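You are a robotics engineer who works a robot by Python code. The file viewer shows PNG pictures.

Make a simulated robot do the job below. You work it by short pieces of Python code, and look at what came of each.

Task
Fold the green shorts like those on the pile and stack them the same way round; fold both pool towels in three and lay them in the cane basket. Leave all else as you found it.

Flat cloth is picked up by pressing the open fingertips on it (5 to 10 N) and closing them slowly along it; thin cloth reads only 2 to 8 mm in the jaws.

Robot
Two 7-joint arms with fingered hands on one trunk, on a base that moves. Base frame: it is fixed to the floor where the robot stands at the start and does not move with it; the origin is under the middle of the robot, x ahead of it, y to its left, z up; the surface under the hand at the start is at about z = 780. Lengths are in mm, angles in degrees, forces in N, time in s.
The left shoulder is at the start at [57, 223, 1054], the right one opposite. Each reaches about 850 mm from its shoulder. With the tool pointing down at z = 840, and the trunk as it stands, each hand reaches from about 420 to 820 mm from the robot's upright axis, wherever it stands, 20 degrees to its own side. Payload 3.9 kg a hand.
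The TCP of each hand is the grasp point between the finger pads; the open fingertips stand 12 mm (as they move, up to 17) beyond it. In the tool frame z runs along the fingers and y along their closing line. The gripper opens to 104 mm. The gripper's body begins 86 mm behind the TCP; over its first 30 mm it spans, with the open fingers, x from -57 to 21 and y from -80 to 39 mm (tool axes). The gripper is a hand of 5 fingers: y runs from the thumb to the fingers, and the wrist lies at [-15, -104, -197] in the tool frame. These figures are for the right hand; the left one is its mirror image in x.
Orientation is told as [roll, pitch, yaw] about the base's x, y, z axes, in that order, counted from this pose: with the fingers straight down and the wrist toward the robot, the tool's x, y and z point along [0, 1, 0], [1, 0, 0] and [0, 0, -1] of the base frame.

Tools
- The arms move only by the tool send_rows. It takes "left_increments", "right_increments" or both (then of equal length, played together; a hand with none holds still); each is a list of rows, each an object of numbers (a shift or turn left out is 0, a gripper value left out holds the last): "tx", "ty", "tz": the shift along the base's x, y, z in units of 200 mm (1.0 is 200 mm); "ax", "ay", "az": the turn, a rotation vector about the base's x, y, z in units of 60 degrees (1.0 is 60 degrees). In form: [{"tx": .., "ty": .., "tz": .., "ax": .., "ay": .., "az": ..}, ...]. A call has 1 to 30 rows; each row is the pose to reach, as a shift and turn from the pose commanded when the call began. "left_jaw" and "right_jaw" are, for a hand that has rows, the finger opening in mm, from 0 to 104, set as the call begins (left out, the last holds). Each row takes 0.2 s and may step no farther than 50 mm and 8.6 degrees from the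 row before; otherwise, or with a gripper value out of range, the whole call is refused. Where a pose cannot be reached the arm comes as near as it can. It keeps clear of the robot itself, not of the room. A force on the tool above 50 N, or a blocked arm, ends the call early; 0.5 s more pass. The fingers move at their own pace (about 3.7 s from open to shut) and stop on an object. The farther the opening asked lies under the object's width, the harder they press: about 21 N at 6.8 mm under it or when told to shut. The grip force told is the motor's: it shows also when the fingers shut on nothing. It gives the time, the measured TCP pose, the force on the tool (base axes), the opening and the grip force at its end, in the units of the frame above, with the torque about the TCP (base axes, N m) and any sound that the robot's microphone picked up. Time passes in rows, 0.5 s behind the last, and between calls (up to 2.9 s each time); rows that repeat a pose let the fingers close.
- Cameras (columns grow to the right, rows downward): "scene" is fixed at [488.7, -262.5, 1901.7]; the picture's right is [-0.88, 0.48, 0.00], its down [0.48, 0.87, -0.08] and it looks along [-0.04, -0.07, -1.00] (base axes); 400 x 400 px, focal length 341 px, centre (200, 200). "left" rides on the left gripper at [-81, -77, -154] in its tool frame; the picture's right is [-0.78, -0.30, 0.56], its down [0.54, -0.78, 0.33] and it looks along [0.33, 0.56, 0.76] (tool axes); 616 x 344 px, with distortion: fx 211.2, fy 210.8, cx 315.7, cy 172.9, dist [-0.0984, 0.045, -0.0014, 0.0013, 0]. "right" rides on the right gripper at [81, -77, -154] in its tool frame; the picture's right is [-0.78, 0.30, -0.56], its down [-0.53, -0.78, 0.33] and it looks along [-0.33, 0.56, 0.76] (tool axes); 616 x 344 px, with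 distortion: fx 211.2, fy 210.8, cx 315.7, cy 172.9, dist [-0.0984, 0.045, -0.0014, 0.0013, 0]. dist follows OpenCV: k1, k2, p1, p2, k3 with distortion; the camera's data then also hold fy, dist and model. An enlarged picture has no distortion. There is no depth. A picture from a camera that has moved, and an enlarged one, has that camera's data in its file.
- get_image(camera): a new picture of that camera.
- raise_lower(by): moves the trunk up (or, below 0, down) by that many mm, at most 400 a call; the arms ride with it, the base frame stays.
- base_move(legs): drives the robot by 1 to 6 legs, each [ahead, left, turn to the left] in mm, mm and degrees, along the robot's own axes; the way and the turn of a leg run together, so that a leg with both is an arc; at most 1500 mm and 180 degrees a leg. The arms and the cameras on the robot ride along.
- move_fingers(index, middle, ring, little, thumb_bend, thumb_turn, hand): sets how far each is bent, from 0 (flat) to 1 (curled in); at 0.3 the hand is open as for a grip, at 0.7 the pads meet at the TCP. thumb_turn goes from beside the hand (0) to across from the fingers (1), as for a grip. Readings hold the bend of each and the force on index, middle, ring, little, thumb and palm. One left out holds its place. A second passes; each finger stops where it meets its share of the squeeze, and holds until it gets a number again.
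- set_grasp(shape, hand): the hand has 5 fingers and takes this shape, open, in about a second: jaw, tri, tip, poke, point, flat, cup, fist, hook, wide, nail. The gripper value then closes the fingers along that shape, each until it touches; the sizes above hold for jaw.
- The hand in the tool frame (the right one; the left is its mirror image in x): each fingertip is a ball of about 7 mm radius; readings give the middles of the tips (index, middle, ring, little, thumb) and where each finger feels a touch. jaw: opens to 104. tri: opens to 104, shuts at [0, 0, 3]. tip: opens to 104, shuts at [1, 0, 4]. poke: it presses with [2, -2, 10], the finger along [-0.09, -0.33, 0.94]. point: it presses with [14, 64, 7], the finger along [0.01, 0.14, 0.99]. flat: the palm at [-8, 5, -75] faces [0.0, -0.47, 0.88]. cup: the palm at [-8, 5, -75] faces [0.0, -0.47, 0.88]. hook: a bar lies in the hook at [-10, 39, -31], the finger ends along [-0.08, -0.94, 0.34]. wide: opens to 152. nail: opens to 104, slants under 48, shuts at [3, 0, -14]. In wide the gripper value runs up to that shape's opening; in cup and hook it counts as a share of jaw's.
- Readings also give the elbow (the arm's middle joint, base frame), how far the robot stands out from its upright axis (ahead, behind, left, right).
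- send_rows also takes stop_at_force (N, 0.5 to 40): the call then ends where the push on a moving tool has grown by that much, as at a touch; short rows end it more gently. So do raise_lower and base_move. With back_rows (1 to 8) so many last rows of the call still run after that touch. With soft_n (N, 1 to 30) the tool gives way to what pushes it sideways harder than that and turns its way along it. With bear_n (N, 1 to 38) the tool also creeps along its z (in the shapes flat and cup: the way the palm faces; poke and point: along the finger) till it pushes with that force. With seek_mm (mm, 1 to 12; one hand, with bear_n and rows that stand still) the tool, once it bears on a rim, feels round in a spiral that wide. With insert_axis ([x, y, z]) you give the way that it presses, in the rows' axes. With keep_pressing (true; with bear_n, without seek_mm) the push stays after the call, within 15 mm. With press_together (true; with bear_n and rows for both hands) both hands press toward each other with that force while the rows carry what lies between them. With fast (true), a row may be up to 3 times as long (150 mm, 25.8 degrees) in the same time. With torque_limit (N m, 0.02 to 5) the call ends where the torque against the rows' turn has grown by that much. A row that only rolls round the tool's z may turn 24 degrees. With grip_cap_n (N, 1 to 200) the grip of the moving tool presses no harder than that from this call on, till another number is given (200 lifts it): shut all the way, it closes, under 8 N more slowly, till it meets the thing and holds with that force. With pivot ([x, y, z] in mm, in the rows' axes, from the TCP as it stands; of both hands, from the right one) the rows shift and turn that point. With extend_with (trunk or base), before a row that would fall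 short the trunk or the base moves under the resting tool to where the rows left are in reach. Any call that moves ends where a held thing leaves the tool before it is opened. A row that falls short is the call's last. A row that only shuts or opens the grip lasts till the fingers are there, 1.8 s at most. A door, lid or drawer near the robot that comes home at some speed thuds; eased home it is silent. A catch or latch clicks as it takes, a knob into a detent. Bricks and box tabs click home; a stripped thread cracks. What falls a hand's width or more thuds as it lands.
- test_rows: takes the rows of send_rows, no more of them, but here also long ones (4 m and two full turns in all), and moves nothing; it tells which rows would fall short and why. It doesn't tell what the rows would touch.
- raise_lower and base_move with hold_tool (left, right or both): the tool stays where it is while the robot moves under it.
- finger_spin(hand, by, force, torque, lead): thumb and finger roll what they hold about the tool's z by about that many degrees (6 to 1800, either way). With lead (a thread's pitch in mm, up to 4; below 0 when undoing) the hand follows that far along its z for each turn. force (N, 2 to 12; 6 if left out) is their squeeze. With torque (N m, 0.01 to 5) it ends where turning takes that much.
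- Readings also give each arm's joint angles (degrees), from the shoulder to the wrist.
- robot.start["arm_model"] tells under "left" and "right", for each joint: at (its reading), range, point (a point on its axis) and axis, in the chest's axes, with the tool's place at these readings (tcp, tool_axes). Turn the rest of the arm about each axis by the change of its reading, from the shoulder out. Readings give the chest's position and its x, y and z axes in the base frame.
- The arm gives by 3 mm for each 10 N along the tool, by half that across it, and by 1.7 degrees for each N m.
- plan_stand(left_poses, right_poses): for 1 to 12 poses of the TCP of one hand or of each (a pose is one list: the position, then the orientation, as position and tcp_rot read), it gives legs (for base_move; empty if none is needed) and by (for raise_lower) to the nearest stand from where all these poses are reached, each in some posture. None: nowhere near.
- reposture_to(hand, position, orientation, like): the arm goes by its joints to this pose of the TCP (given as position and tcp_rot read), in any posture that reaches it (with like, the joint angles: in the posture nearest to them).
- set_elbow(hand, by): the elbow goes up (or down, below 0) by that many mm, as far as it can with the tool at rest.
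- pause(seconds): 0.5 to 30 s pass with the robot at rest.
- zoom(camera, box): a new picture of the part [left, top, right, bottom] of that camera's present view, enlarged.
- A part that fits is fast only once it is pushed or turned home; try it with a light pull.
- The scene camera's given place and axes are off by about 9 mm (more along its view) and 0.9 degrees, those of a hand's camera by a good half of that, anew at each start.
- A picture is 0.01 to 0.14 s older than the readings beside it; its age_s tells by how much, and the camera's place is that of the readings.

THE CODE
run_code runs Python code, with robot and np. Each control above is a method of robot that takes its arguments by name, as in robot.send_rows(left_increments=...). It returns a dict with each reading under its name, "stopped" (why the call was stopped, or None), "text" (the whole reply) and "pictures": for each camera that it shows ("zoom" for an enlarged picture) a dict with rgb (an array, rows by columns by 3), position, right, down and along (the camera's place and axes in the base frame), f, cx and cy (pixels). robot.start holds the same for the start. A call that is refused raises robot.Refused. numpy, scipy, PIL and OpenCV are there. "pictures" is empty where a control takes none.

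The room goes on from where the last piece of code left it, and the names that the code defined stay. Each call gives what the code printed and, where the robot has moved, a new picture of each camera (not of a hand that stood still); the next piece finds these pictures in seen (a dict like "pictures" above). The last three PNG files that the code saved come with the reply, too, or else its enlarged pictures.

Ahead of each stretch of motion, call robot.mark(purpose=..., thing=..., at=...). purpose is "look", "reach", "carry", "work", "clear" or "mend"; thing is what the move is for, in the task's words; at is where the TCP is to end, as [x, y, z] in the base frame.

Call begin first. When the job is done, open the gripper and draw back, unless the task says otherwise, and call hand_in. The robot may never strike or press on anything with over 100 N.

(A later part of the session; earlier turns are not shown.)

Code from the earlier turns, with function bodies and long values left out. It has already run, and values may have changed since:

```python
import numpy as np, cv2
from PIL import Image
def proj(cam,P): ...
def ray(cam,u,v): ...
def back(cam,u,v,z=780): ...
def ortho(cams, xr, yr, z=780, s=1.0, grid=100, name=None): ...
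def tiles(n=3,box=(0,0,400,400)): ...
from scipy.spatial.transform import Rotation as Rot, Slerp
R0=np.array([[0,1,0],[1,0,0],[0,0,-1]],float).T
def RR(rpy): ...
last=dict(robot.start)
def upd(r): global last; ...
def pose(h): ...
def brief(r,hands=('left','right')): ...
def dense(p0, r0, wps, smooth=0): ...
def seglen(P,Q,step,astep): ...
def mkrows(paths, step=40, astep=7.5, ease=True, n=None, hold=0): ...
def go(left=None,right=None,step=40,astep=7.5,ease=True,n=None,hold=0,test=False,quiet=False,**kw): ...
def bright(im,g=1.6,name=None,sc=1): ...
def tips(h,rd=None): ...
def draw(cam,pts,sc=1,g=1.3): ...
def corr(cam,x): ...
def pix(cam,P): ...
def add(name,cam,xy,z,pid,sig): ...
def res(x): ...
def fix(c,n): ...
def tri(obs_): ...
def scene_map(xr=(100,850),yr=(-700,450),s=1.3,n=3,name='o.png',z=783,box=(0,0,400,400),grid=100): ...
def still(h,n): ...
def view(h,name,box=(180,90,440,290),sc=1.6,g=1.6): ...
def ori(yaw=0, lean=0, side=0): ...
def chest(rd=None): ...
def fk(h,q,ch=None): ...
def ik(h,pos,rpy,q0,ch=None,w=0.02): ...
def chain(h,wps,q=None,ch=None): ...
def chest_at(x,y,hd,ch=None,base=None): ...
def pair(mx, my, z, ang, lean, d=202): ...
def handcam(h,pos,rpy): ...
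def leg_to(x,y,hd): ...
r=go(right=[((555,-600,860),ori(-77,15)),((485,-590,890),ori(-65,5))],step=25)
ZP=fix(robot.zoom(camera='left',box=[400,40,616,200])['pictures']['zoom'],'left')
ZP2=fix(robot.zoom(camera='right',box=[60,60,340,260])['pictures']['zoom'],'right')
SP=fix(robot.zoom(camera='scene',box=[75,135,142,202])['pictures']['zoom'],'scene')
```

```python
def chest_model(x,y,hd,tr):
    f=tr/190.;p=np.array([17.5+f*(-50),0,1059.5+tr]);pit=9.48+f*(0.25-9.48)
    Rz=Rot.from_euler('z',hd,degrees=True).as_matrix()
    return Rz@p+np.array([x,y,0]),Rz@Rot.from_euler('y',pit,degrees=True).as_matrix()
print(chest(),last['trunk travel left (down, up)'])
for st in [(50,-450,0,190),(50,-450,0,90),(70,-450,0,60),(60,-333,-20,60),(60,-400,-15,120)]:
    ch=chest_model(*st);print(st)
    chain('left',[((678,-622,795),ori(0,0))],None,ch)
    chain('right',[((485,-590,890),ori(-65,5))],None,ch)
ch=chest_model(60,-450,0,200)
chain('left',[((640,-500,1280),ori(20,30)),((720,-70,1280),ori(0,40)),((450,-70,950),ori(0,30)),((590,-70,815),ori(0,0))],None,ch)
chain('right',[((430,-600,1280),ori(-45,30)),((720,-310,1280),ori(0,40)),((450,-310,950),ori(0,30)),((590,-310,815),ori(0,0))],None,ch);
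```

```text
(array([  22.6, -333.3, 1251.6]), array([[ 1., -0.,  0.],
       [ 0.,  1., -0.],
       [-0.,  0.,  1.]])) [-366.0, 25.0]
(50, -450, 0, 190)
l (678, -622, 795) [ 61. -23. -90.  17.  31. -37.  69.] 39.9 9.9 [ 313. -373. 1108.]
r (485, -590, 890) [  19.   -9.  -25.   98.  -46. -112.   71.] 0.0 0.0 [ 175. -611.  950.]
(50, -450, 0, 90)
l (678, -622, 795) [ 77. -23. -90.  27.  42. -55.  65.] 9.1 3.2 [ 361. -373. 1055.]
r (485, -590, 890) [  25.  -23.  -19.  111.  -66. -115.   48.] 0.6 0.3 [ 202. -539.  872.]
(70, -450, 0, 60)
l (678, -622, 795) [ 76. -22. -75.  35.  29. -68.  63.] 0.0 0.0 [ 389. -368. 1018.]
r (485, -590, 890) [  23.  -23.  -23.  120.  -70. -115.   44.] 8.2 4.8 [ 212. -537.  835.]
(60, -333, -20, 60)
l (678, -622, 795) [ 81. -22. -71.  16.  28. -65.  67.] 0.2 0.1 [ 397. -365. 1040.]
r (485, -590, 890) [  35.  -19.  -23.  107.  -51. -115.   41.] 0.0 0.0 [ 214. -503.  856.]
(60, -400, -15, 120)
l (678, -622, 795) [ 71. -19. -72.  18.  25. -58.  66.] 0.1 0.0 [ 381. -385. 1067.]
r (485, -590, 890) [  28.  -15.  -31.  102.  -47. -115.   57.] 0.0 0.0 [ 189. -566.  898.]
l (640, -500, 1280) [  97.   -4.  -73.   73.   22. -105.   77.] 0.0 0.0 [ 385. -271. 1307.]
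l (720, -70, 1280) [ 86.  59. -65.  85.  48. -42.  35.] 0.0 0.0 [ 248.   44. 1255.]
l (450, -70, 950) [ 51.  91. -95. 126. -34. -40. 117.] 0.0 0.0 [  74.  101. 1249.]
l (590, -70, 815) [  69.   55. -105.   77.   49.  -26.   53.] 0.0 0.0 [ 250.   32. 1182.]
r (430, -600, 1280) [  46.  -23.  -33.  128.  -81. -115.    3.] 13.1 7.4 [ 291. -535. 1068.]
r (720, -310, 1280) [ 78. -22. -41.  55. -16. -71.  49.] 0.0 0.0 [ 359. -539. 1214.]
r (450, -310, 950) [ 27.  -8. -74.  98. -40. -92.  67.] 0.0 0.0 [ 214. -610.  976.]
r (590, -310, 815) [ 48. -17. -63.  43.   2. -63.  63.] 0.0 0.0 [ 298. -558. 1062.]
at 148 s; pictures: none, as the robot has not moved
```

```python
for st in [(90,-350,-30,190),(90,-350,-35,130),(110,-350,-35,160),(100,-400,-30,150),(110,-380,-35,190)]:
    ch=chest_model(*st);print(st)
    q=chain('left',[((678,-622,795),ori(0,0)),((660,-560,1000),ori(5,0))],None,ch)
    q2=chain('right',[((485,-590,890),ori(-65,5)),((440,-640,1000),ori(-55,5))],None,ch)
```

```text
(90, -350, -30, 190)
l (678, -622, 795) [ 63. -15. -71.   9.  21. -52.  75.] 1.3 0.4 [ 399. -387. 1114.]
l (660, -560, 1000) [ 75.  15. -75.  73.  36. -95.  87.] 0.0 0.0 [ 510. -256. 1171.]
r (485, -590, 890) [  28.   -7.  -45.   90.  -27. -105.   70.] 0.0 0.0 [ 152. -580.  971.]
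r (440, -640, 1000) [  28.   -7.  -31.  113.  -28. -113.   40.] 0.0 0.0 [ 150. -586.  970.]
(90, -350, -35, 130)
l (678, -622, 795) [ 60.   7. -62.  54.  15. -79.  79.] 0.0 0.0 [ 479. -320. 1018.]
l (660, -560, 1000) [  82.   24.  -72.   85.   41. -105.   89.] 0.0 0.0 [ 550. -257. 1136.]
r (485, -590, 890) [  64.    3.  -79.   94.   19. -115.  102.] 0.0 0.0 [ 218. -707. 1031.]
r (440, -640, 1000) [  93.   19.  -90.  114.   51. -106.  109.] 0.0 0.0 [ 187. -799. 1189.]
(110, -350, -35, 160)
l (678, -622, 795) [ 57.   5. -64.  51.  13. -76.  82.] 0.0 0.0 [ 481. -322. 1039.]
l (660, -560, 1000) [  77.   23.  -72.   86.   38. -104.   91.] 0.0 0.0 [ 559. -255. 1147.]
r (485, -590, 890) [  29.  -10.  -47.   96.  -29. -109.   65.] 0.0 0.0 [ 164. -572.  940.]
r (440, -640, 1000) [  29.  -14.  -31.  116.  -34. -115.   31.] 0.0 0.0 [ 175. -556.  946.]
(100, -400, -30, 150)
l (678, -622, 795) [ 55.   8. -63.  59.  13. -78.  78.] 0.0 0.0 [ 472. -323. 1020.]
l (660, -560, 1000) [  77.   25.  -71.   90.   38. -104.   87.] 0.0 0.0 [ 543. -258. 1136.]
r (485, -590, 890) [  27.  -14.  -47.   96.  -36. -113.   66.] 0.0 0.0 [ 176. -591.  930.]
r (440, -640, 1000) [  25.  -23.  -32.  118.  -48. -115.   28.] 0.0 0.0 [ 183. -547.  940.]
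(110, -380, -35, 190)
l (678, -622, 795) [ 52.   8. -63.  52.  11. -72.  82.] 0.0 0.0 [ 473. -328. 1054.]
l (660, -560, 1000) [  69.   27.  -69.   90.   33. -103.   90.] 0.0 0.0 [ 550. -255. 1150.]
r (485, -590, 890) [  27.  -11.  -52.   90.  -29. -106.   72.] 0.0 0.0 [ 156. -590.  970.]
r (440, -640, 1000) [  26.  -10.  -39.  114.  -30. -114.   42.] 0.0 0.0 [ 153. -596.  969.]
at 148 s; pictures: none, as the robot has not moved
```

```python
robot.mark(purpose='work',thing='purple pool towel, spread it',at=[620,-450,1180])
Rw=[((530,-580,990),ori(-45,10)),((590,-540,1100),ori(-20,20)),((620,-450,1185),ori(0,28))]
Lw=[((660,-240,960),ori(-15,8)),((620,-170,990),ori(-12,12,-15)),((590,-150,1010),ori(-10,15,-30))]
r=go(left=Lw,right=Rw,step=32,test=True)
if 'short' not in r['text']:
    r=go(left=Lw,right=Rw,step=32,left_jaw=50)
    r=upd(robot.pause(seconds=0.5))
```

```text
every row is in reach
left fingertips at the last pose, as now bent (base frame): [[612.0, -160.0, 1016.0], [617.0, -146.0, 1008.0], [621.0, -131.0, 1003.0], [626.0, -112.0, 1007.0], [567.0, -147.0, 1001.0]]
right fingertips at the last pose, as now bent (base frame): [[625.0, -444.0, 1183.0], [621.0, -462.0, 1181.0], [620.0, -477.0, 1185.0], [616.0, -493.0, 1197.0], [613.0, -449.0, 1177.0]]
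t 152.0 stopped: None
  left [590.8, -148.2, 1010.0] [-30.0, -14.9, -9.6] F [-0.2, -0.3, 0.5] open 49.3 grip 0.1 ff [0.0, 0.1, 0.1, 0.0, 0.0, 0.1] elb [210.0, 142.0, 1104.0]
  right [620.5, -450.1, 1184.5] [-0.2, -28.4, 0.0] F [0.3, 0.3, -0.3] open 0.0 grip 21.2 ff [0.0, 0.0, 0.0, 0.1, 0.1, 0.0] elb [328.0, -619.0, 1070.0]
   left joints allow a turn about the tool's z of: [170.0, -160.0] | right joints allow a turn about the tool's z of: [70.0, -220.0]
at 153 s; pictures: scene, right, left
```

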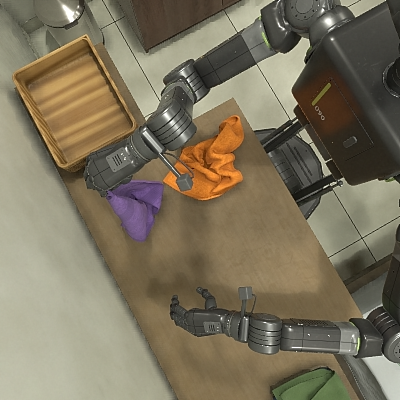

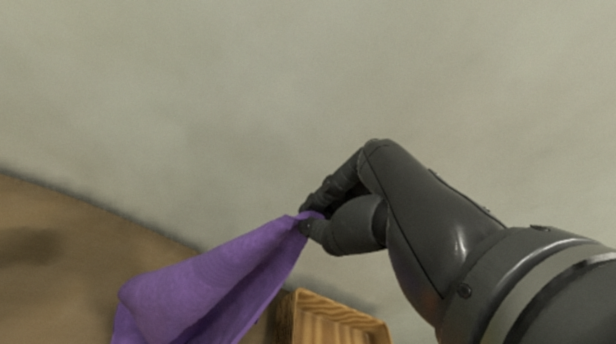

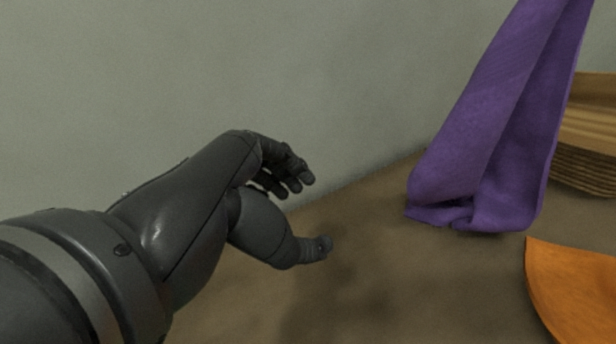

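```python
a=view('left',None,box=(380,0,616,250),sc=1.4,g=2.2)
b=view('right',None,box=(90,180,360,344),sc=1.4,g=2)
Image.fromarray(np.vstack([a,b])).save('a.png')
zs=robot.zoom(camera='scene',box=[75,145,175,245])['pictures']['zoom'];bright(zs['rgb'],1.5,'b.png',2);
```

```text
at 155 s; pictures: a.png, b.png
```

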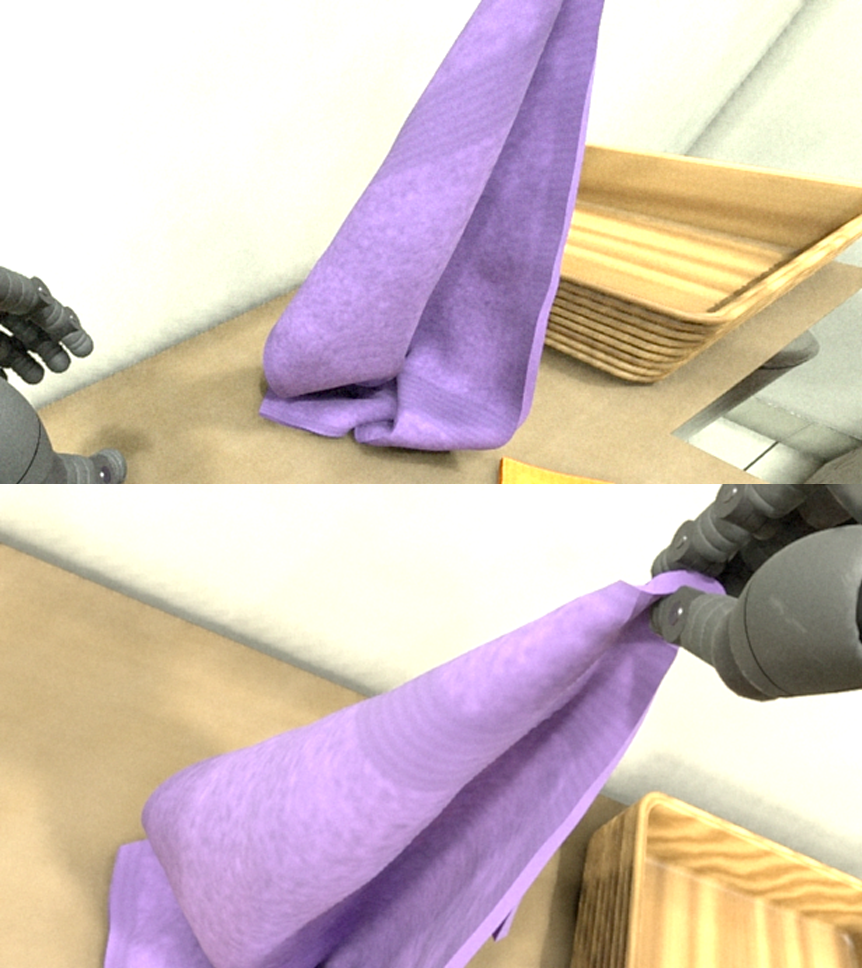

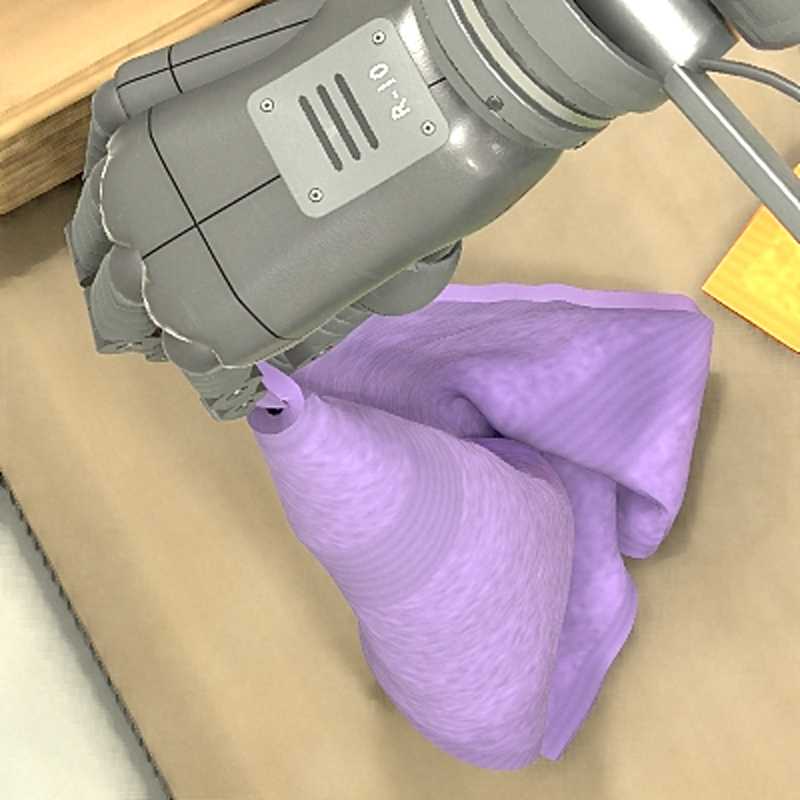

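```python
zr=fix(robot.zoom(camera='right',box=[215,280,315,344])['pictures']['zoom'],'right');bright(zr['rgb'],2.2,'a.png',1.5)
zr0=fix(robot.zoom(camera='right',box=[90,180,360,344])['pictures']['zoom'],'right')
d=ray(zr0,497/1.4,457/1.4);p=np.array(zr0['position'])
for t in np.arange(300,520,20):
    P=p+d*t;print(P,np.linalg.norm(P-pose('right')[0]).round())
```

```text
[ 577.1 -482.7 1027. ] 166.0
[ 583.6 -490.2 1009.7] 183.0
[ 590.  -497.8  992.3] 200.0
[ 596.4 -505.4  975. ] 218.0
[ 602.9 -512.9  957.6] 236.0
[ 609.3 -520.5  940.2] 254.0
[ 615.8 -528.   922.9] 273.0
[ 622.2 -535.6  905.5] 292.0
[ 628.6 -543.1  888.1] 311.0
[ 635.1 -550.7  870.8] 330.0
[ 641.5 -558.2  853.4] 349.0
at 155 s; pictures: a.png
```

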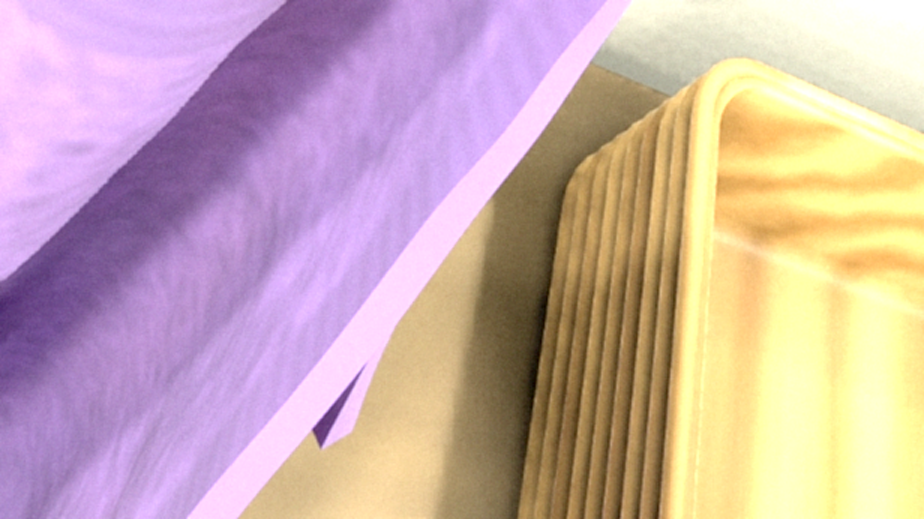

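```python
Rw=[((622,-425,1220),ori(50,20,0)),((620,-400,1250),ori(110,15,-20)),((615,-380,1260),ori(160,-20,-30))]
chain('right',Rw);go(right=Rw,test=True);
Rw2=[((622,-425,1220),ori(50,20,0)),((620,-400,1240),ori(110,5,-10)),((615,-380,1245),ori(160,-20,-10))]
chain('right',Rw2);go(right=Rw2,test=True);
```

```text
r (622, -425, 1220) [ 65.  17. -18.  88.  60. -89. -12.] 0.0 0.0 [ 355. -642. 1133.]
r (620, -400, 1250) [  83.   13.  -27.   54.   91. -100.  -73.] 0.0 0.0 [ 383. -619. 1229.]
r (615, -380, 1260) [ 100.   10.  -58.   42.  103. -110. -130.] 0.0 0.0 [ 381. -591. 1319.]
every row is in reach
right fingertips at the last pose, as now bent (base frame): [[613.0, -383.0, 1253.0], [619.0, -369.0, 1264.0], [618.0, -356.0, 1273.0], [613.0, -346.0, 1290.0], [624.0, -383.0, 1261.0]]
r (622, -425, 1220) [ 65.  17. -18.  88.  60. -89. -12.] 0.0 0.0 [ 355. -642. 1133.]
r (620, -400, 1240) [  92.    8.  -36.   39.   89. -107.  -76.] 0.0 0.0 [ 387. -588. 1279.]
r (615, -380, 1245) [ 110.   -5.  -89.   16.  116. -115. -135.] 0.3 0.2 [ 366. -501. 1364.]
every row is in reach
right fingertips at the last pose, as now bent (base frame): [[612.0, -384.0, 1240.0], [621.0, -369.0, 1245.0], [622.0, -354.0, 1250.0], [621.0, -339.0, 1263.0], [623.0, -384.0, 1246.0]]
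at 155 s; pictures: scene
```

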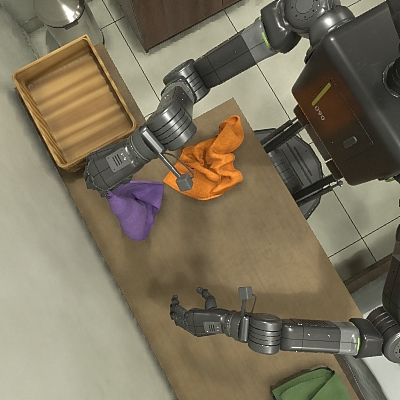

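```python
robot.mark(purpose='work',thing='purple pool towel, turn the free corner to the left hand',at=[615,-380,1260])
r=go(right=Rw,step=32,astep=7.5,hold=3)
a=view('left','a.png',box=(330,0,616,300),sc=1.6,g=2.2)
```

```text
t 160.9 stopped: None
  right [615.2, -379.6, 1260.1] [-29.7, 19.8, 160.0] F [0.1, 0.3, 0.1] open 0.0 grip 20.9 ff [0.1, 0.1, 0.0, 0.0, 0.1, 0.0] elb [378.0, -599.0, 1330.0]
   right joints allow a turn about the tool's z of: [280.0, -50.0]
at 161 s; pictures: scene, right, a.png
```

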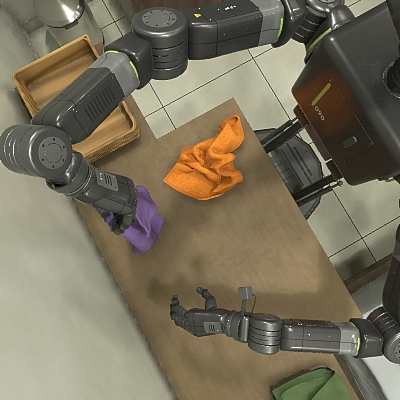

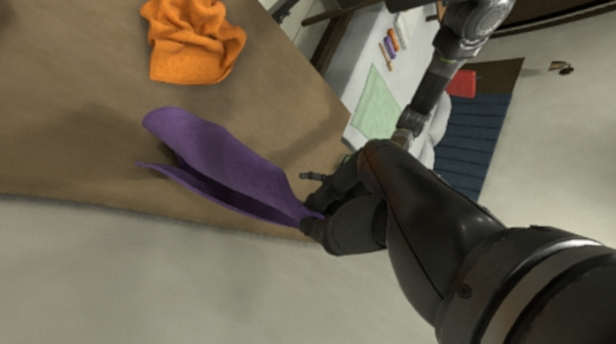

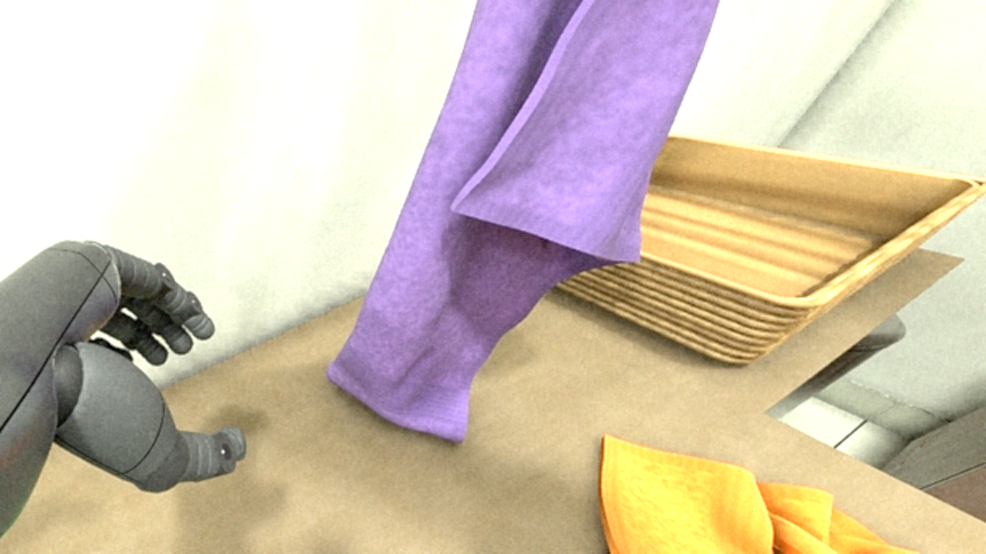

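```python
zl=fix(robot.zoom(camera='left',box=[430,0,616,170])['pictures']['zoom'],'left');bright(zl['rgb'],2.2,'a.png',1.5)
zs=fix(robot.zoom(camera='scene',box=[105,190,172,257])['pictures']['zoom'],'scene');bright(zs['rgb'],1.5,'b.png',2);
```

```text
at 165 s; pictures: a.png, b.png
```

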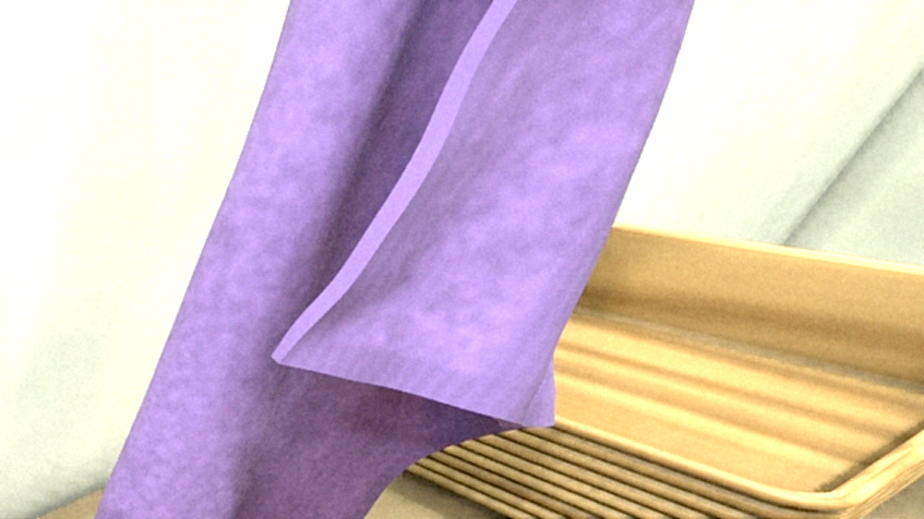

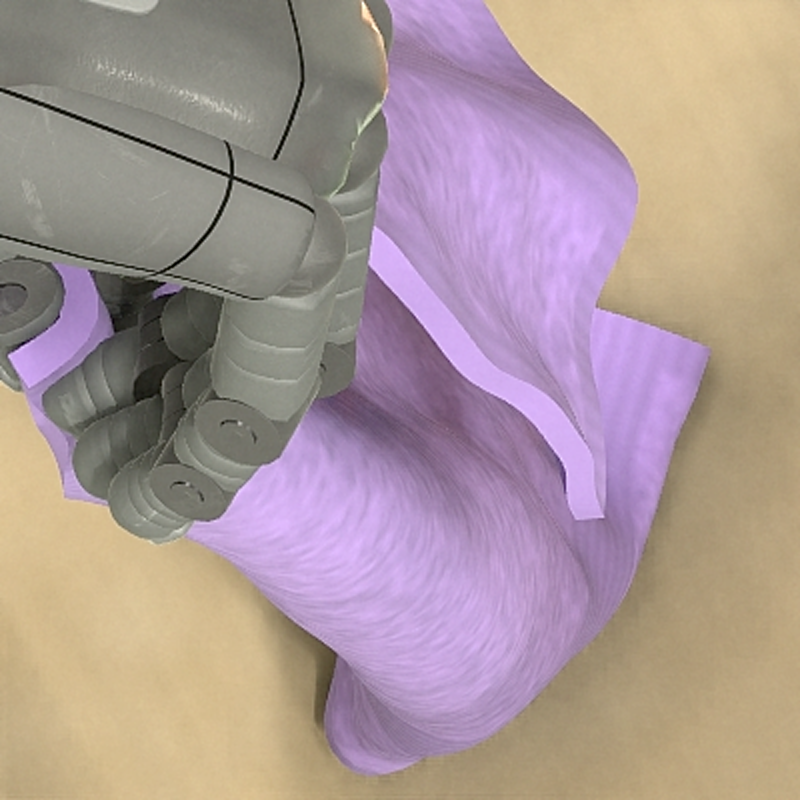

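```python
P2=tri([(zl,(278/1.5,358/1.5)),(zs,(588/2,518/2))]);print(P2,np.linalg.norm(P2-pose('right')[0]))
def match(c1,poly1,c2,poly2):
    # points of a curve seen in two cameras
    def dens(p,n=60):
        p=np.array(p,float);t=np.r_[0,np.cumsum(np.linalg.norm(np.diff(p,axis=0),axis=1))];s=np.linspace(0,t[-1],n);return np.c_[np.interp(s,t,p[:,0]),np.interp(s,t,p[:,1])]
    B=dens(poly2,120);out=[]
    for a in np.array(poly1,float):
        best=None
        for b in B:
            P=tri([(c1,a),(c2,b)]);e=np.linalg.norm(np.cross(P-c1['position'],ray(c1,*a)))
            if best is None or e<best[0]:best=(e,P)
        out.append(best)
    return out
for e,P in match(zl,np.array([(310,320),(350,272),(400,200),(440,130),(490,20)])/1.5,zs,np.array([(588,518),(575,455),(530,400),(470,365),(380,240)])/2):print('short',P,round(e,1))
for e,P in match(zl,np.array([(330,374),(400,391),(480,412),(550,426)])/1.5,zs,np.array([(603,518),(603,420),(595,330),(610,270),(638,200),(600,125)])/2):print('long',P,round(e,1))
```

```text
[ 591.6 -325.3 1036.5] 231.34617121702667
short [ 587.9 -325.3 1051.9] 3.1
short [ 583.9 -325.1 1068.8] 0.8
short [ 579.9 -326.9 1088.9] 0.0
short [ 577.4 -327.4 1105.6] 0.0
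short [ 575.1 -325.1 1127.6] 0.1
long [ 582.3 -330.3 1033.5] 0.1
long [ 571.5 -355.1 1021.9] 0.1
long [ 555.9 -378.  1011.5] 0.1
long [ 546.  -406.4  999. ] 0.9
at 165 s; pictures: none, as the robot has not moved
```

```python
def ori_yz(y,z):
    y=np.array(y,float);z=np.array(z,float);z/=np.linalg.norm(z);y-=z*(y@z);y/=np.linalg.norm(y);x=np.cross(y,z)
    return tuple(Rot.from_matrix(np.c_[x,y,z]@R0.T).as_euler('xyz',degrees=True))
zt=np.array([-0.42,-0.76,-0.48]);zt/=np.linalg.norm(zt)
o=ori_yz((0.8,-0.55,0.15),zt);print(o)
G=np.array([578,-339,1055.])
Lw=[(tuple(G-zt*75),o),(tuple(G),o)]
chain('left',Lw)
robot.mark(purpose='reach',thing='purple pool towel, second corner',at=list(G))
r=go(left=Lw,step=28,test=True)
if 'short' not in r['text']:
    r=go(left=Lw,step=28,left_jaw=38);print(tips('left'))
    view('left','a.png',box=(220,110,440,300),g=2.2)
```

```text
(np.float64(-60.66492850547424), np.float64(-9.071563489323763), np.float64(-33.989957301305296))
l (np.float64(609.7486125783497), np.float64(-281.5501296201292), np.float64(1091.284128660971)) [ 56.  20. -32.  61. 104. -72.  -3.] 0.0 0.0 [ 325.   -1. 1090.]
l (np.float64(578.0), np.float64(-339.0), np.float64(1055.0)) [ 49.  18. -34.  70. 100. -64.   1.] 0.0 0.0 [ 307.  -15. 1056.]
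every row is in reach
left fingertips at the last pose, as now bent (base frame): [[599.0, -363.0, 1063.0], [606.0, -357.0, 1049.0], [615.0, -349.0, 1037.0], [627.0, -336.0, 1030.0], [549.0, -324.0, 1048.0]]
t 167.3 stopped: None
  left [577.7, -339.8, 1055.1] [-60.7, -9.3, -34.1] F [0.0, 0.4, 0.4] open 35.8 grip 0.0 ff [0.0, 0.0, 0.0, 0.1, 0.0, 0.1] elb [310.0, 6.0, 1075.0]
   left joints allow a turn about the tool's z of: [50.0, -130.0]
[[ 595.  -359.2 1062. ]
 [ 602.  -354.6 1047.7]
 [ 609.9 -346.  1035.3]
 [ 622.8 -332.6 1029. ]
 [ 555.2 -327.5 1049.9]]
at 168 s; pictures: scene, left, a.png
```

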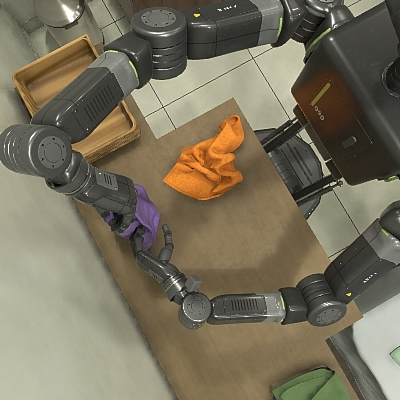

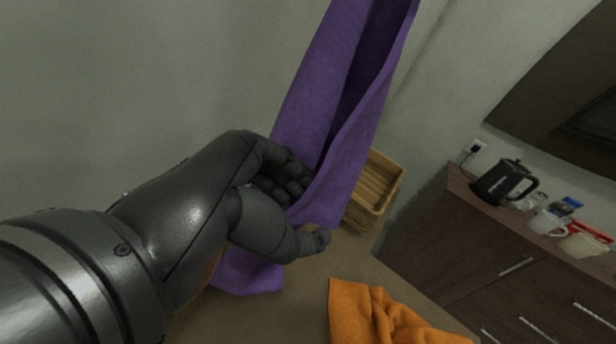

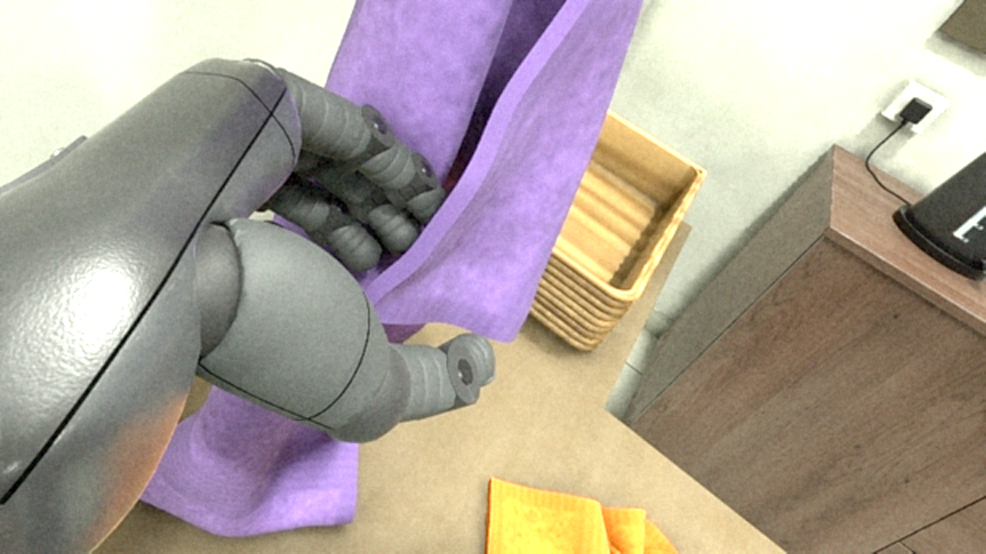

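```python
r=upd(robot.send_rows(**still('left',7),left_jaw=0));brief(r,['left']);print(r['left_fingertips'])
view('left','a.png',box=(220,110,440,300),g=2.2)
Lw=[((610,-225,1130),ori(-20,20,-45)),((645,-140,1240),ori(-10,30,-20)),((690,-70,1305),ori(0,40,0))]
Rw=[((625,-372,1280),ori(110,15,-20)),((650,-345,1300),ori(55,25,0)),((690,-292,1305),ori(0,40,0))]
for a,b in zip(Lw,Rw):print(np.linalg.norm(np.array(a[0])-b[0]))
go(left=Lw,right=Rw,step=32,test=True);
```

```text
t 172.6 stopped: None
  left [577.7, -339.9, 1055.2] [-60.7, -9.3, -34.1] F [0.0, 0.3, 0.2] open 0.0 grip 20.9 ff [0.0, 0.0, 0.0, 0.0, 0.0, 0.0] elb [310.0, 6.0, 1075.0]
   left joints allow a turn about the tool's z of: [50.0, -130.0]
[[-6.1, 4.2, 4.6], [9.9, 5.4, 3.9], [26.3, 0.7, 1.5], [42.0, 2.2, -11.5], [0.4, -9.7, 4.5]]
210.55640574439906
213.65860619221496
222.0
every row is in reach
left fingertips at the last pose, as now bent (base frame): [[696.0, -77.0, 1304.0], [696.0, -60.0, 1305.0], [690.0, -43.0, 1304.0], [683.0, -28.0, 1315.0], [684.0, -70.0, 1295.0]]
right fingertips at the last pose, as now bent (base frame): [[694.0, -285.0, 1304.0], [690.0, -303.0, 1302.0], [689.0, -318.0, 1306.0], [683.0, -334.0, 1316.0], [685.0, -291.0, 1298.0]]
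at 173 s; pictures: scene, left, a.png
```

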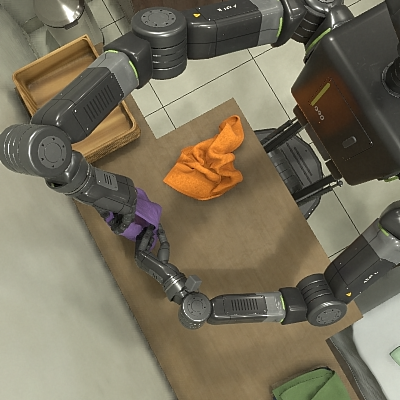

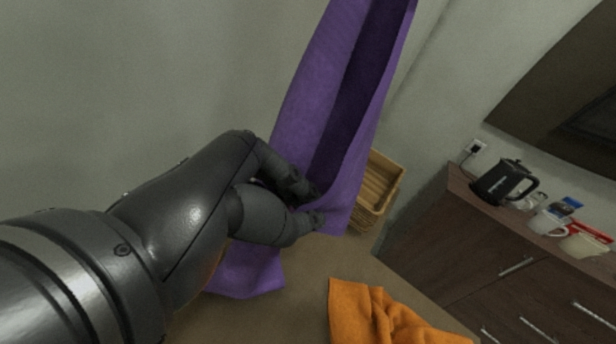

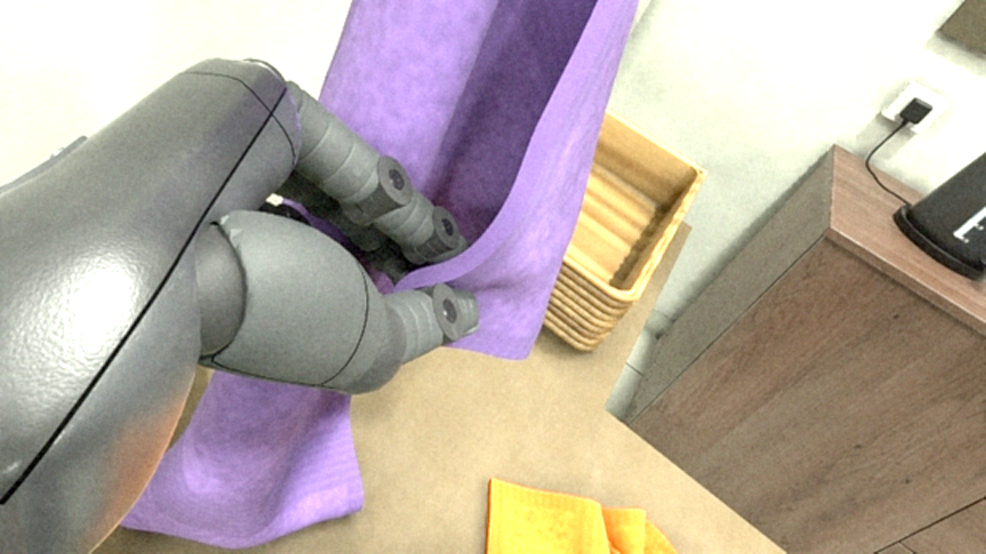

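```python
robot.mark(purpose='work',thing='purple pool towel, spread it',at=[690,-292,1305])
r=go(left=Lw,right=Rw,step=32,hold=3)
a=view('left',None,box=(280,60,616,344),sc=1.4,g=2.0);b=view('right',None,box=(0,60,336,344),sc=1.4,g=1.8)
Image.fromarray(np.vstack([a,b])).save('a.png')
```

```text
t 178.9 stopped: None
  left [690.1, -69.8, 1304.9] [-0.1, -39.8, 0.1] F [-0.2, -0.4, 0.0] open 0.0 grip 20.4 ff [0.0, 0.0, 0.1, 0.0, 0.0, 0.1] elb [298.0, 114.0, 1221.0]
  right [689.6, -291.0, 1305.5] [-0.5, -39.5, 0.5] F [0.5, 0.5, -0.2] open 0.0 grip 20.7 ff [0.1, 0.1, 0.0, 0.0, 0.0, 0.1] elb [372.0, -589.0, 1355.0]
   left joints allow a turn about the tool's z of: [130.0, -80.0] | right joints allow a turn about the tool's z of: [70.0, -120.0]
at 179 s; pictures: scene, right, left, a.png
```

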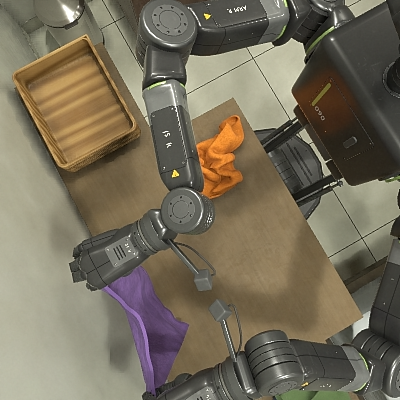

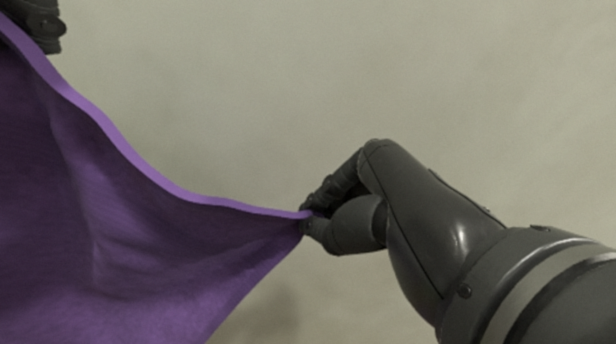

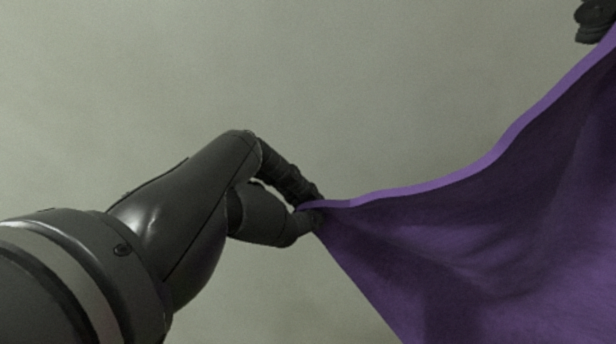

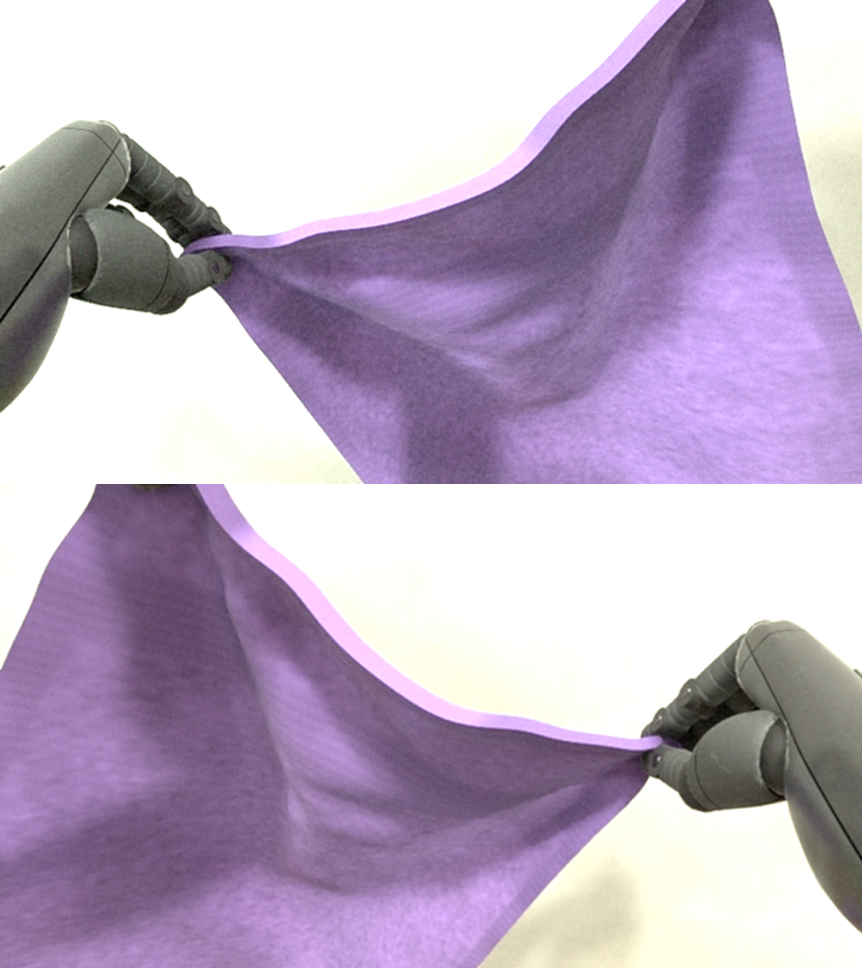

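```python
zs=fix(robot.zoom(camera='scene',box=[90,255,235,400])['pictures']['zoom'],'scene')
bright(ortho(zs,(560,900),(-380,120),z=810,s=2.2,grid=50),1.6,'a.png');
```

```text
at 182 s; pictures: a.png
```

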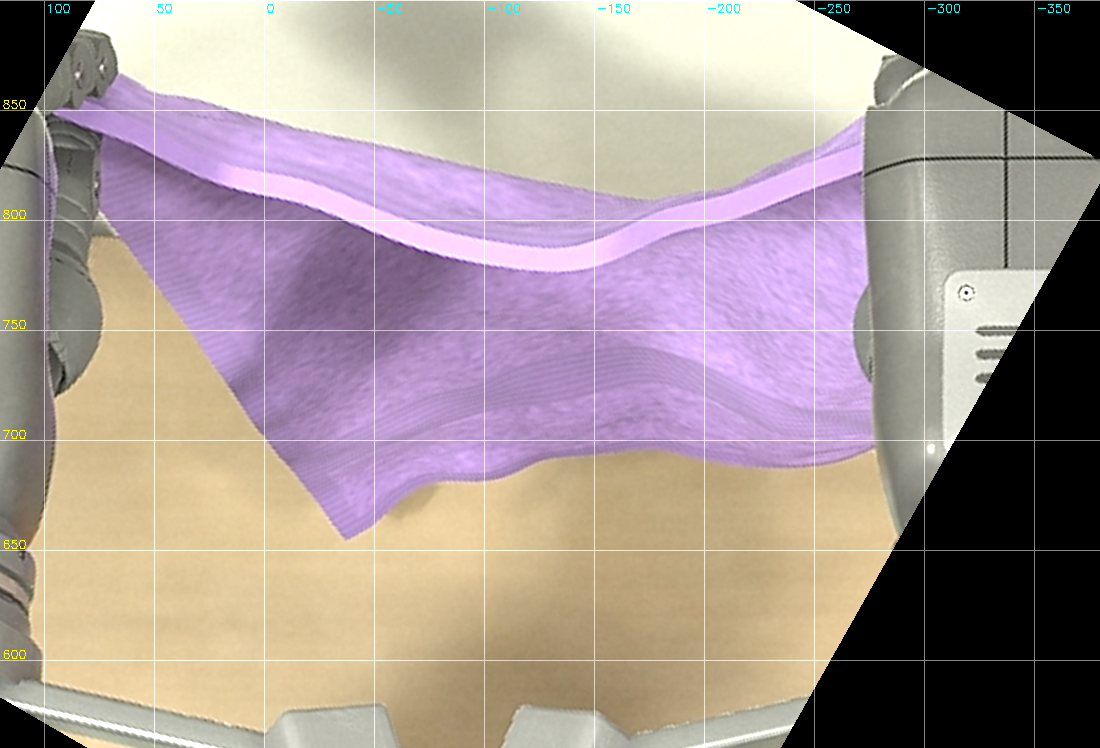

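```python
def both(x,z,lean,yc=-180,d=238):
    return ((x,yc+d/2,z),ori(0,lean)),((x,yc-d/2,z),ori(0,lean))
def go2(W,**kw): return go(left=[w[0] for w in W],right=[w[1] for w in W],**kw)
robot.mark(purpose='work',thing='purple pool towel, lay it out',at=[560,-299,1140])
W=[both(712,1270,38,d=234),both(700,1232,38),both(630,1200,38),both(560,1140,38)]
r=go2(W,step=25)
T1=scene_map(xr=(300,820),yr=(-400,50),s=2,box=(90,190,290,390),z=786,n=2,grid=50)
```

```text
t 186.2 stopped: None
  left [559.7, -60.6, 1139.6] [0.0, -38.3, 0.0] F [-0.2, -0.4, 0.0] open 0.0 grip 21.1 ff [0.0, 0.1, 0.1, 0.1, 0.0, 0.0] elb [173.0, 188.0, 1170.0]
  right [559.9, -299.4, 1139.8] [-0.1, -38.2, -0.2] F [0.5, 0.6, 0.0] open 0.0 grip 21.3 ff [0.0, 0.0, 0.0, 0.0, 0.0, 0.1] elb [384.0, -612.0, 1284.0]
   left joints allow a turn about the tool's z of: [240.0, -60.0] | right joints allow a turn about the tool's z of: [70.0, -90.0]
at 187 s; pictures: scene, right, left, o.png
```

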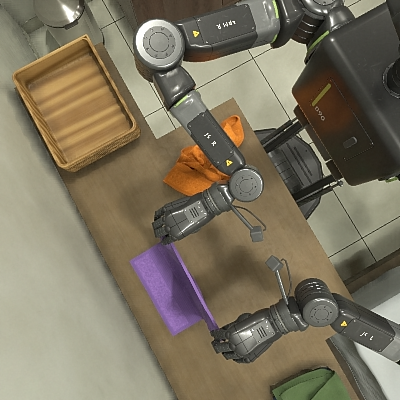

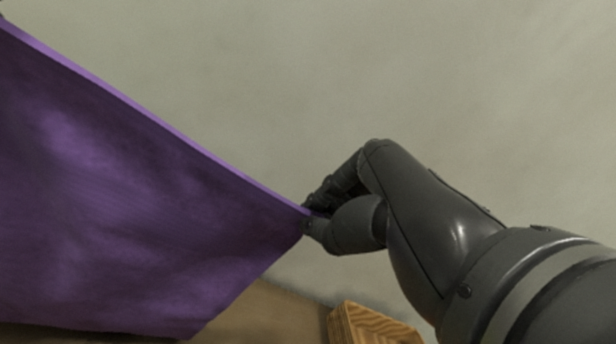

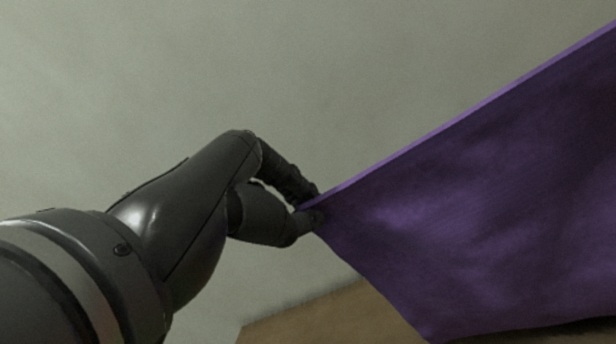

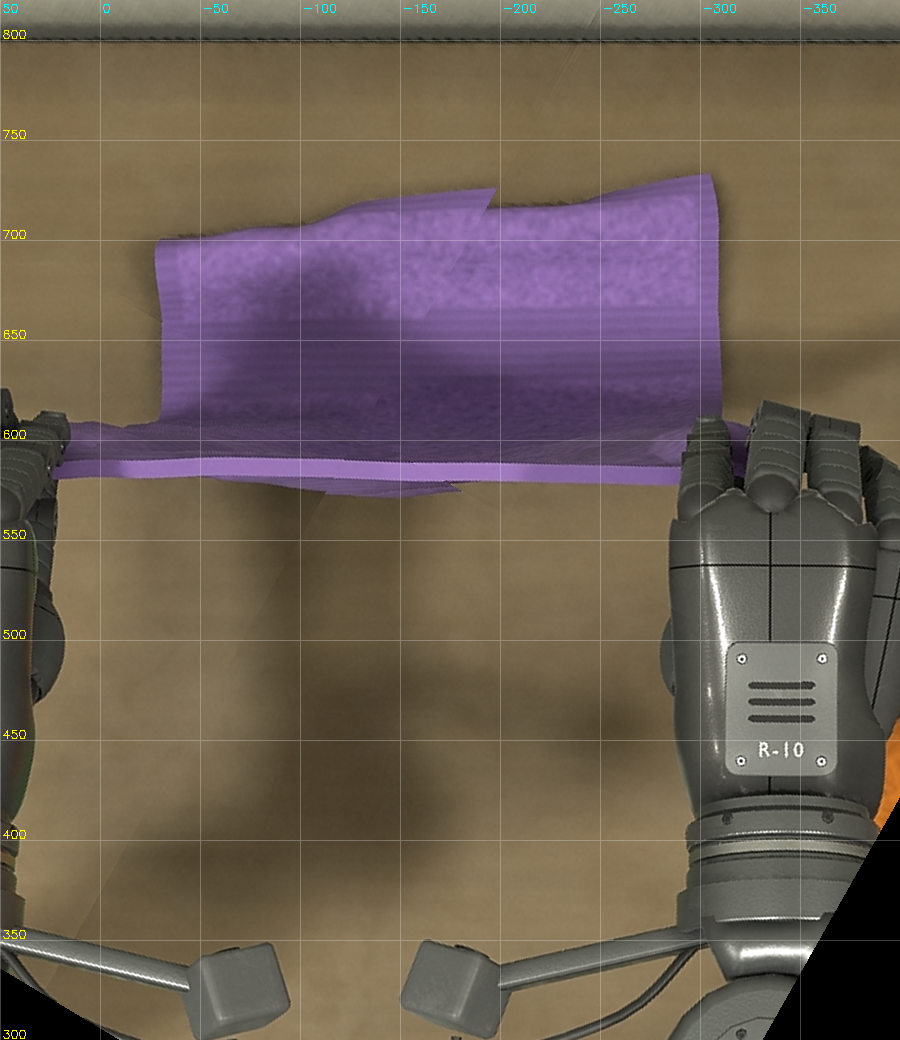

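```python
zs=fix(robot.zoom(camera='scene',box=[120,235,225,340])['pictures']['zoom'],'scene')
bright(ortho(zs,(540,780),(-340,10),z=786,s=3,grid=50),1.7,'a.png');
```

```text
at 188 s; pictures: a.png
```

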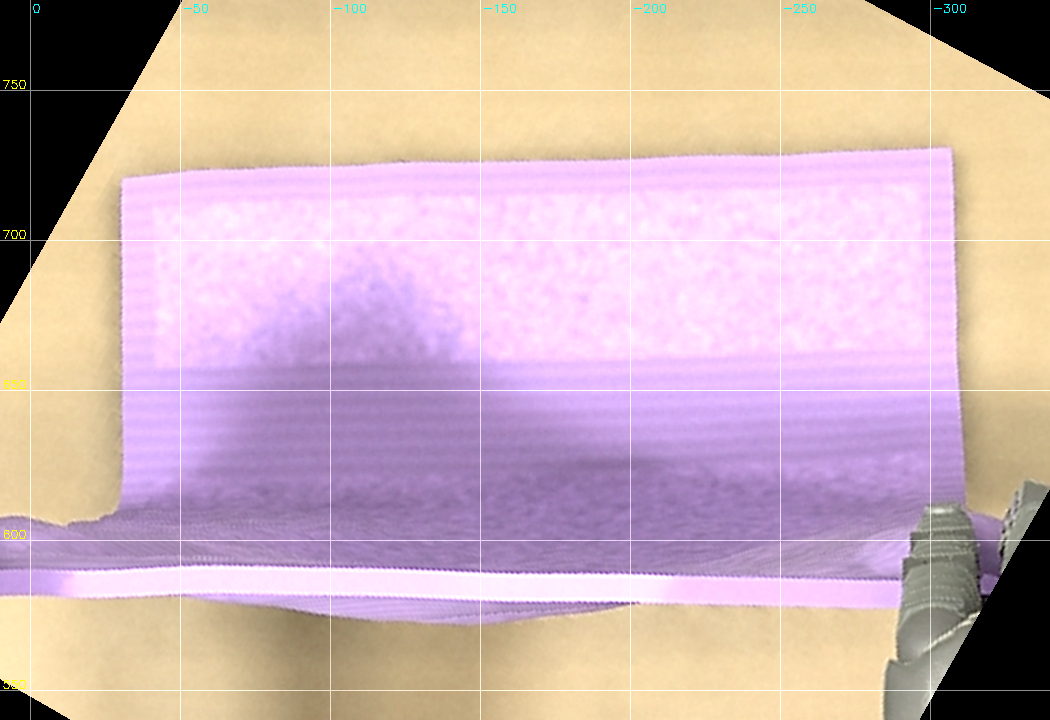

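```python
robot.mark(purpose='work',thing='purple pool towel, lay it out',at=[350,-291,915])
W=[both(480,1060,35,yc=-176),both(400,975,28,yc=-173),both(350,915,20,yc=-172)]
r=go2(W,step=28,test=True)
if 'short' not in r['text']:
    r=go2(W,step=28,hold=2)
    zs=fix(robot.zoom(camera='scene',box=[120,190,290,360])['pictures']['zoom'],'scene')
    bright(ortho(zs,(280,780),(-380,30),z=786,s=2,grid=50),1.4,'a.png')
    a=view('left',None,box=(280,0,616,344),sc=1.4,g=2.0);b=view('right',None,box=(0,0,336,344),sc=1.4,g=1.8)
    Image.fromarray(np.vstack([a,b])).save('b.png')
```

```text
left hand would fall short: row 7, 8, 9, 10, 11, 12 (row 7: joint 4 at its end (1 is at the shoulder); short by 19.0 mm and 1.0 degrees; another posture of the arm reaches the last pose; with extend_with the robot looks for a place from which the rows are in reach)
left fingertips at the last pose, as now bent (base frame): [[355.0, -60.0, 912.0], [356.0, -43.0, 912.0], [350.0, -26.0, 915.0], [348.0, -12.0, 928.0], [341.0, -53.0, 909.0]]
right fingertips at the last pose, as now bent (base frame): [[354.0, -285.0, 913.0], [349.0, -303.0, 912.0], [350.0, -318.0, 915.0], [348.0, -334.0, 927.0], [343.0, -291.0, 910.0]]
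at 188 s; pictures: scene
```

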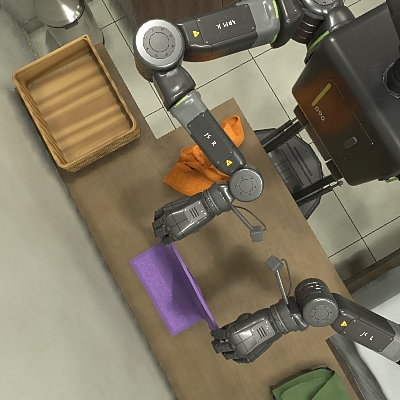

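```python
W=[both(485,1062,22,yc=-176),both(410,980,6,yc=-173),both(362,922,-4,yc=-172)]
r=go2(W,step=28,test=True)
if 'short' not in r['text']:
    r=go2(W,step=28,hold=2)
    zs=fix(robot.zoom(camera='scene',box=[120,190,290,360])['pictures']['zoom'],'scene')
    bright(ortho(zs,(280,780),(-380,30),z=786,s=2,grid=50),1.4,'a.png')
    a=view('left',None,box=(280,0,616,344),sc=1.4,g=2.0);b=view('right',None,box=(0,0,336,344),sc=1.4,g=1.8)
    Image.fromarray(np.vstack([a,b])).save('b.png')
```

```text
every row is in reach
left fingertips at the last pose, as now bent (base frame): [[365.0, -60.0, 917.0], [366.0, -43.0, 917.0], [362.0, -26.0, 922.0], [365.0, -12.0, 934.0], [352.0, -53.0, 920.0]]
right fingertips at the last pose, as now bent (base frame): [[365.0, -285.0, 918.0], [360.0, -303.0, 919.0], [362.0, -318.0, 922.0], [365.0, -334.0, 934.0], [354.0, -291.0, 920.0]]
t 191.2 stopped: None
  left [361.5, -53.4, 922.8] [0.0, 4.1, 0.0] F [-0.4, -0.1, 0.5] open 0.0 grip 20.8 ff [0.1, 0.1, 0.1, 0.0, 0.1, 0.0] elb [109.0, 209.0, 1188.0]
  right [362.3, -291.8, 922.3] [0.0, 4.2, -0.1] F [0.0, -0.1, 0.0] open 0.0 grip 21.3 ff [0.0, 0.1, 0.1, 0.0, 0.0, 0.0] elb [373.0, -594.0, 1152.0]
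   left joints allow a turn about the tool's z of: [240.0, -50.0] | right joints allow a turn about the tool's z of: [70.0, -80.0]
at 191 s; pictures: scene, right, left, a.png, b.png
```

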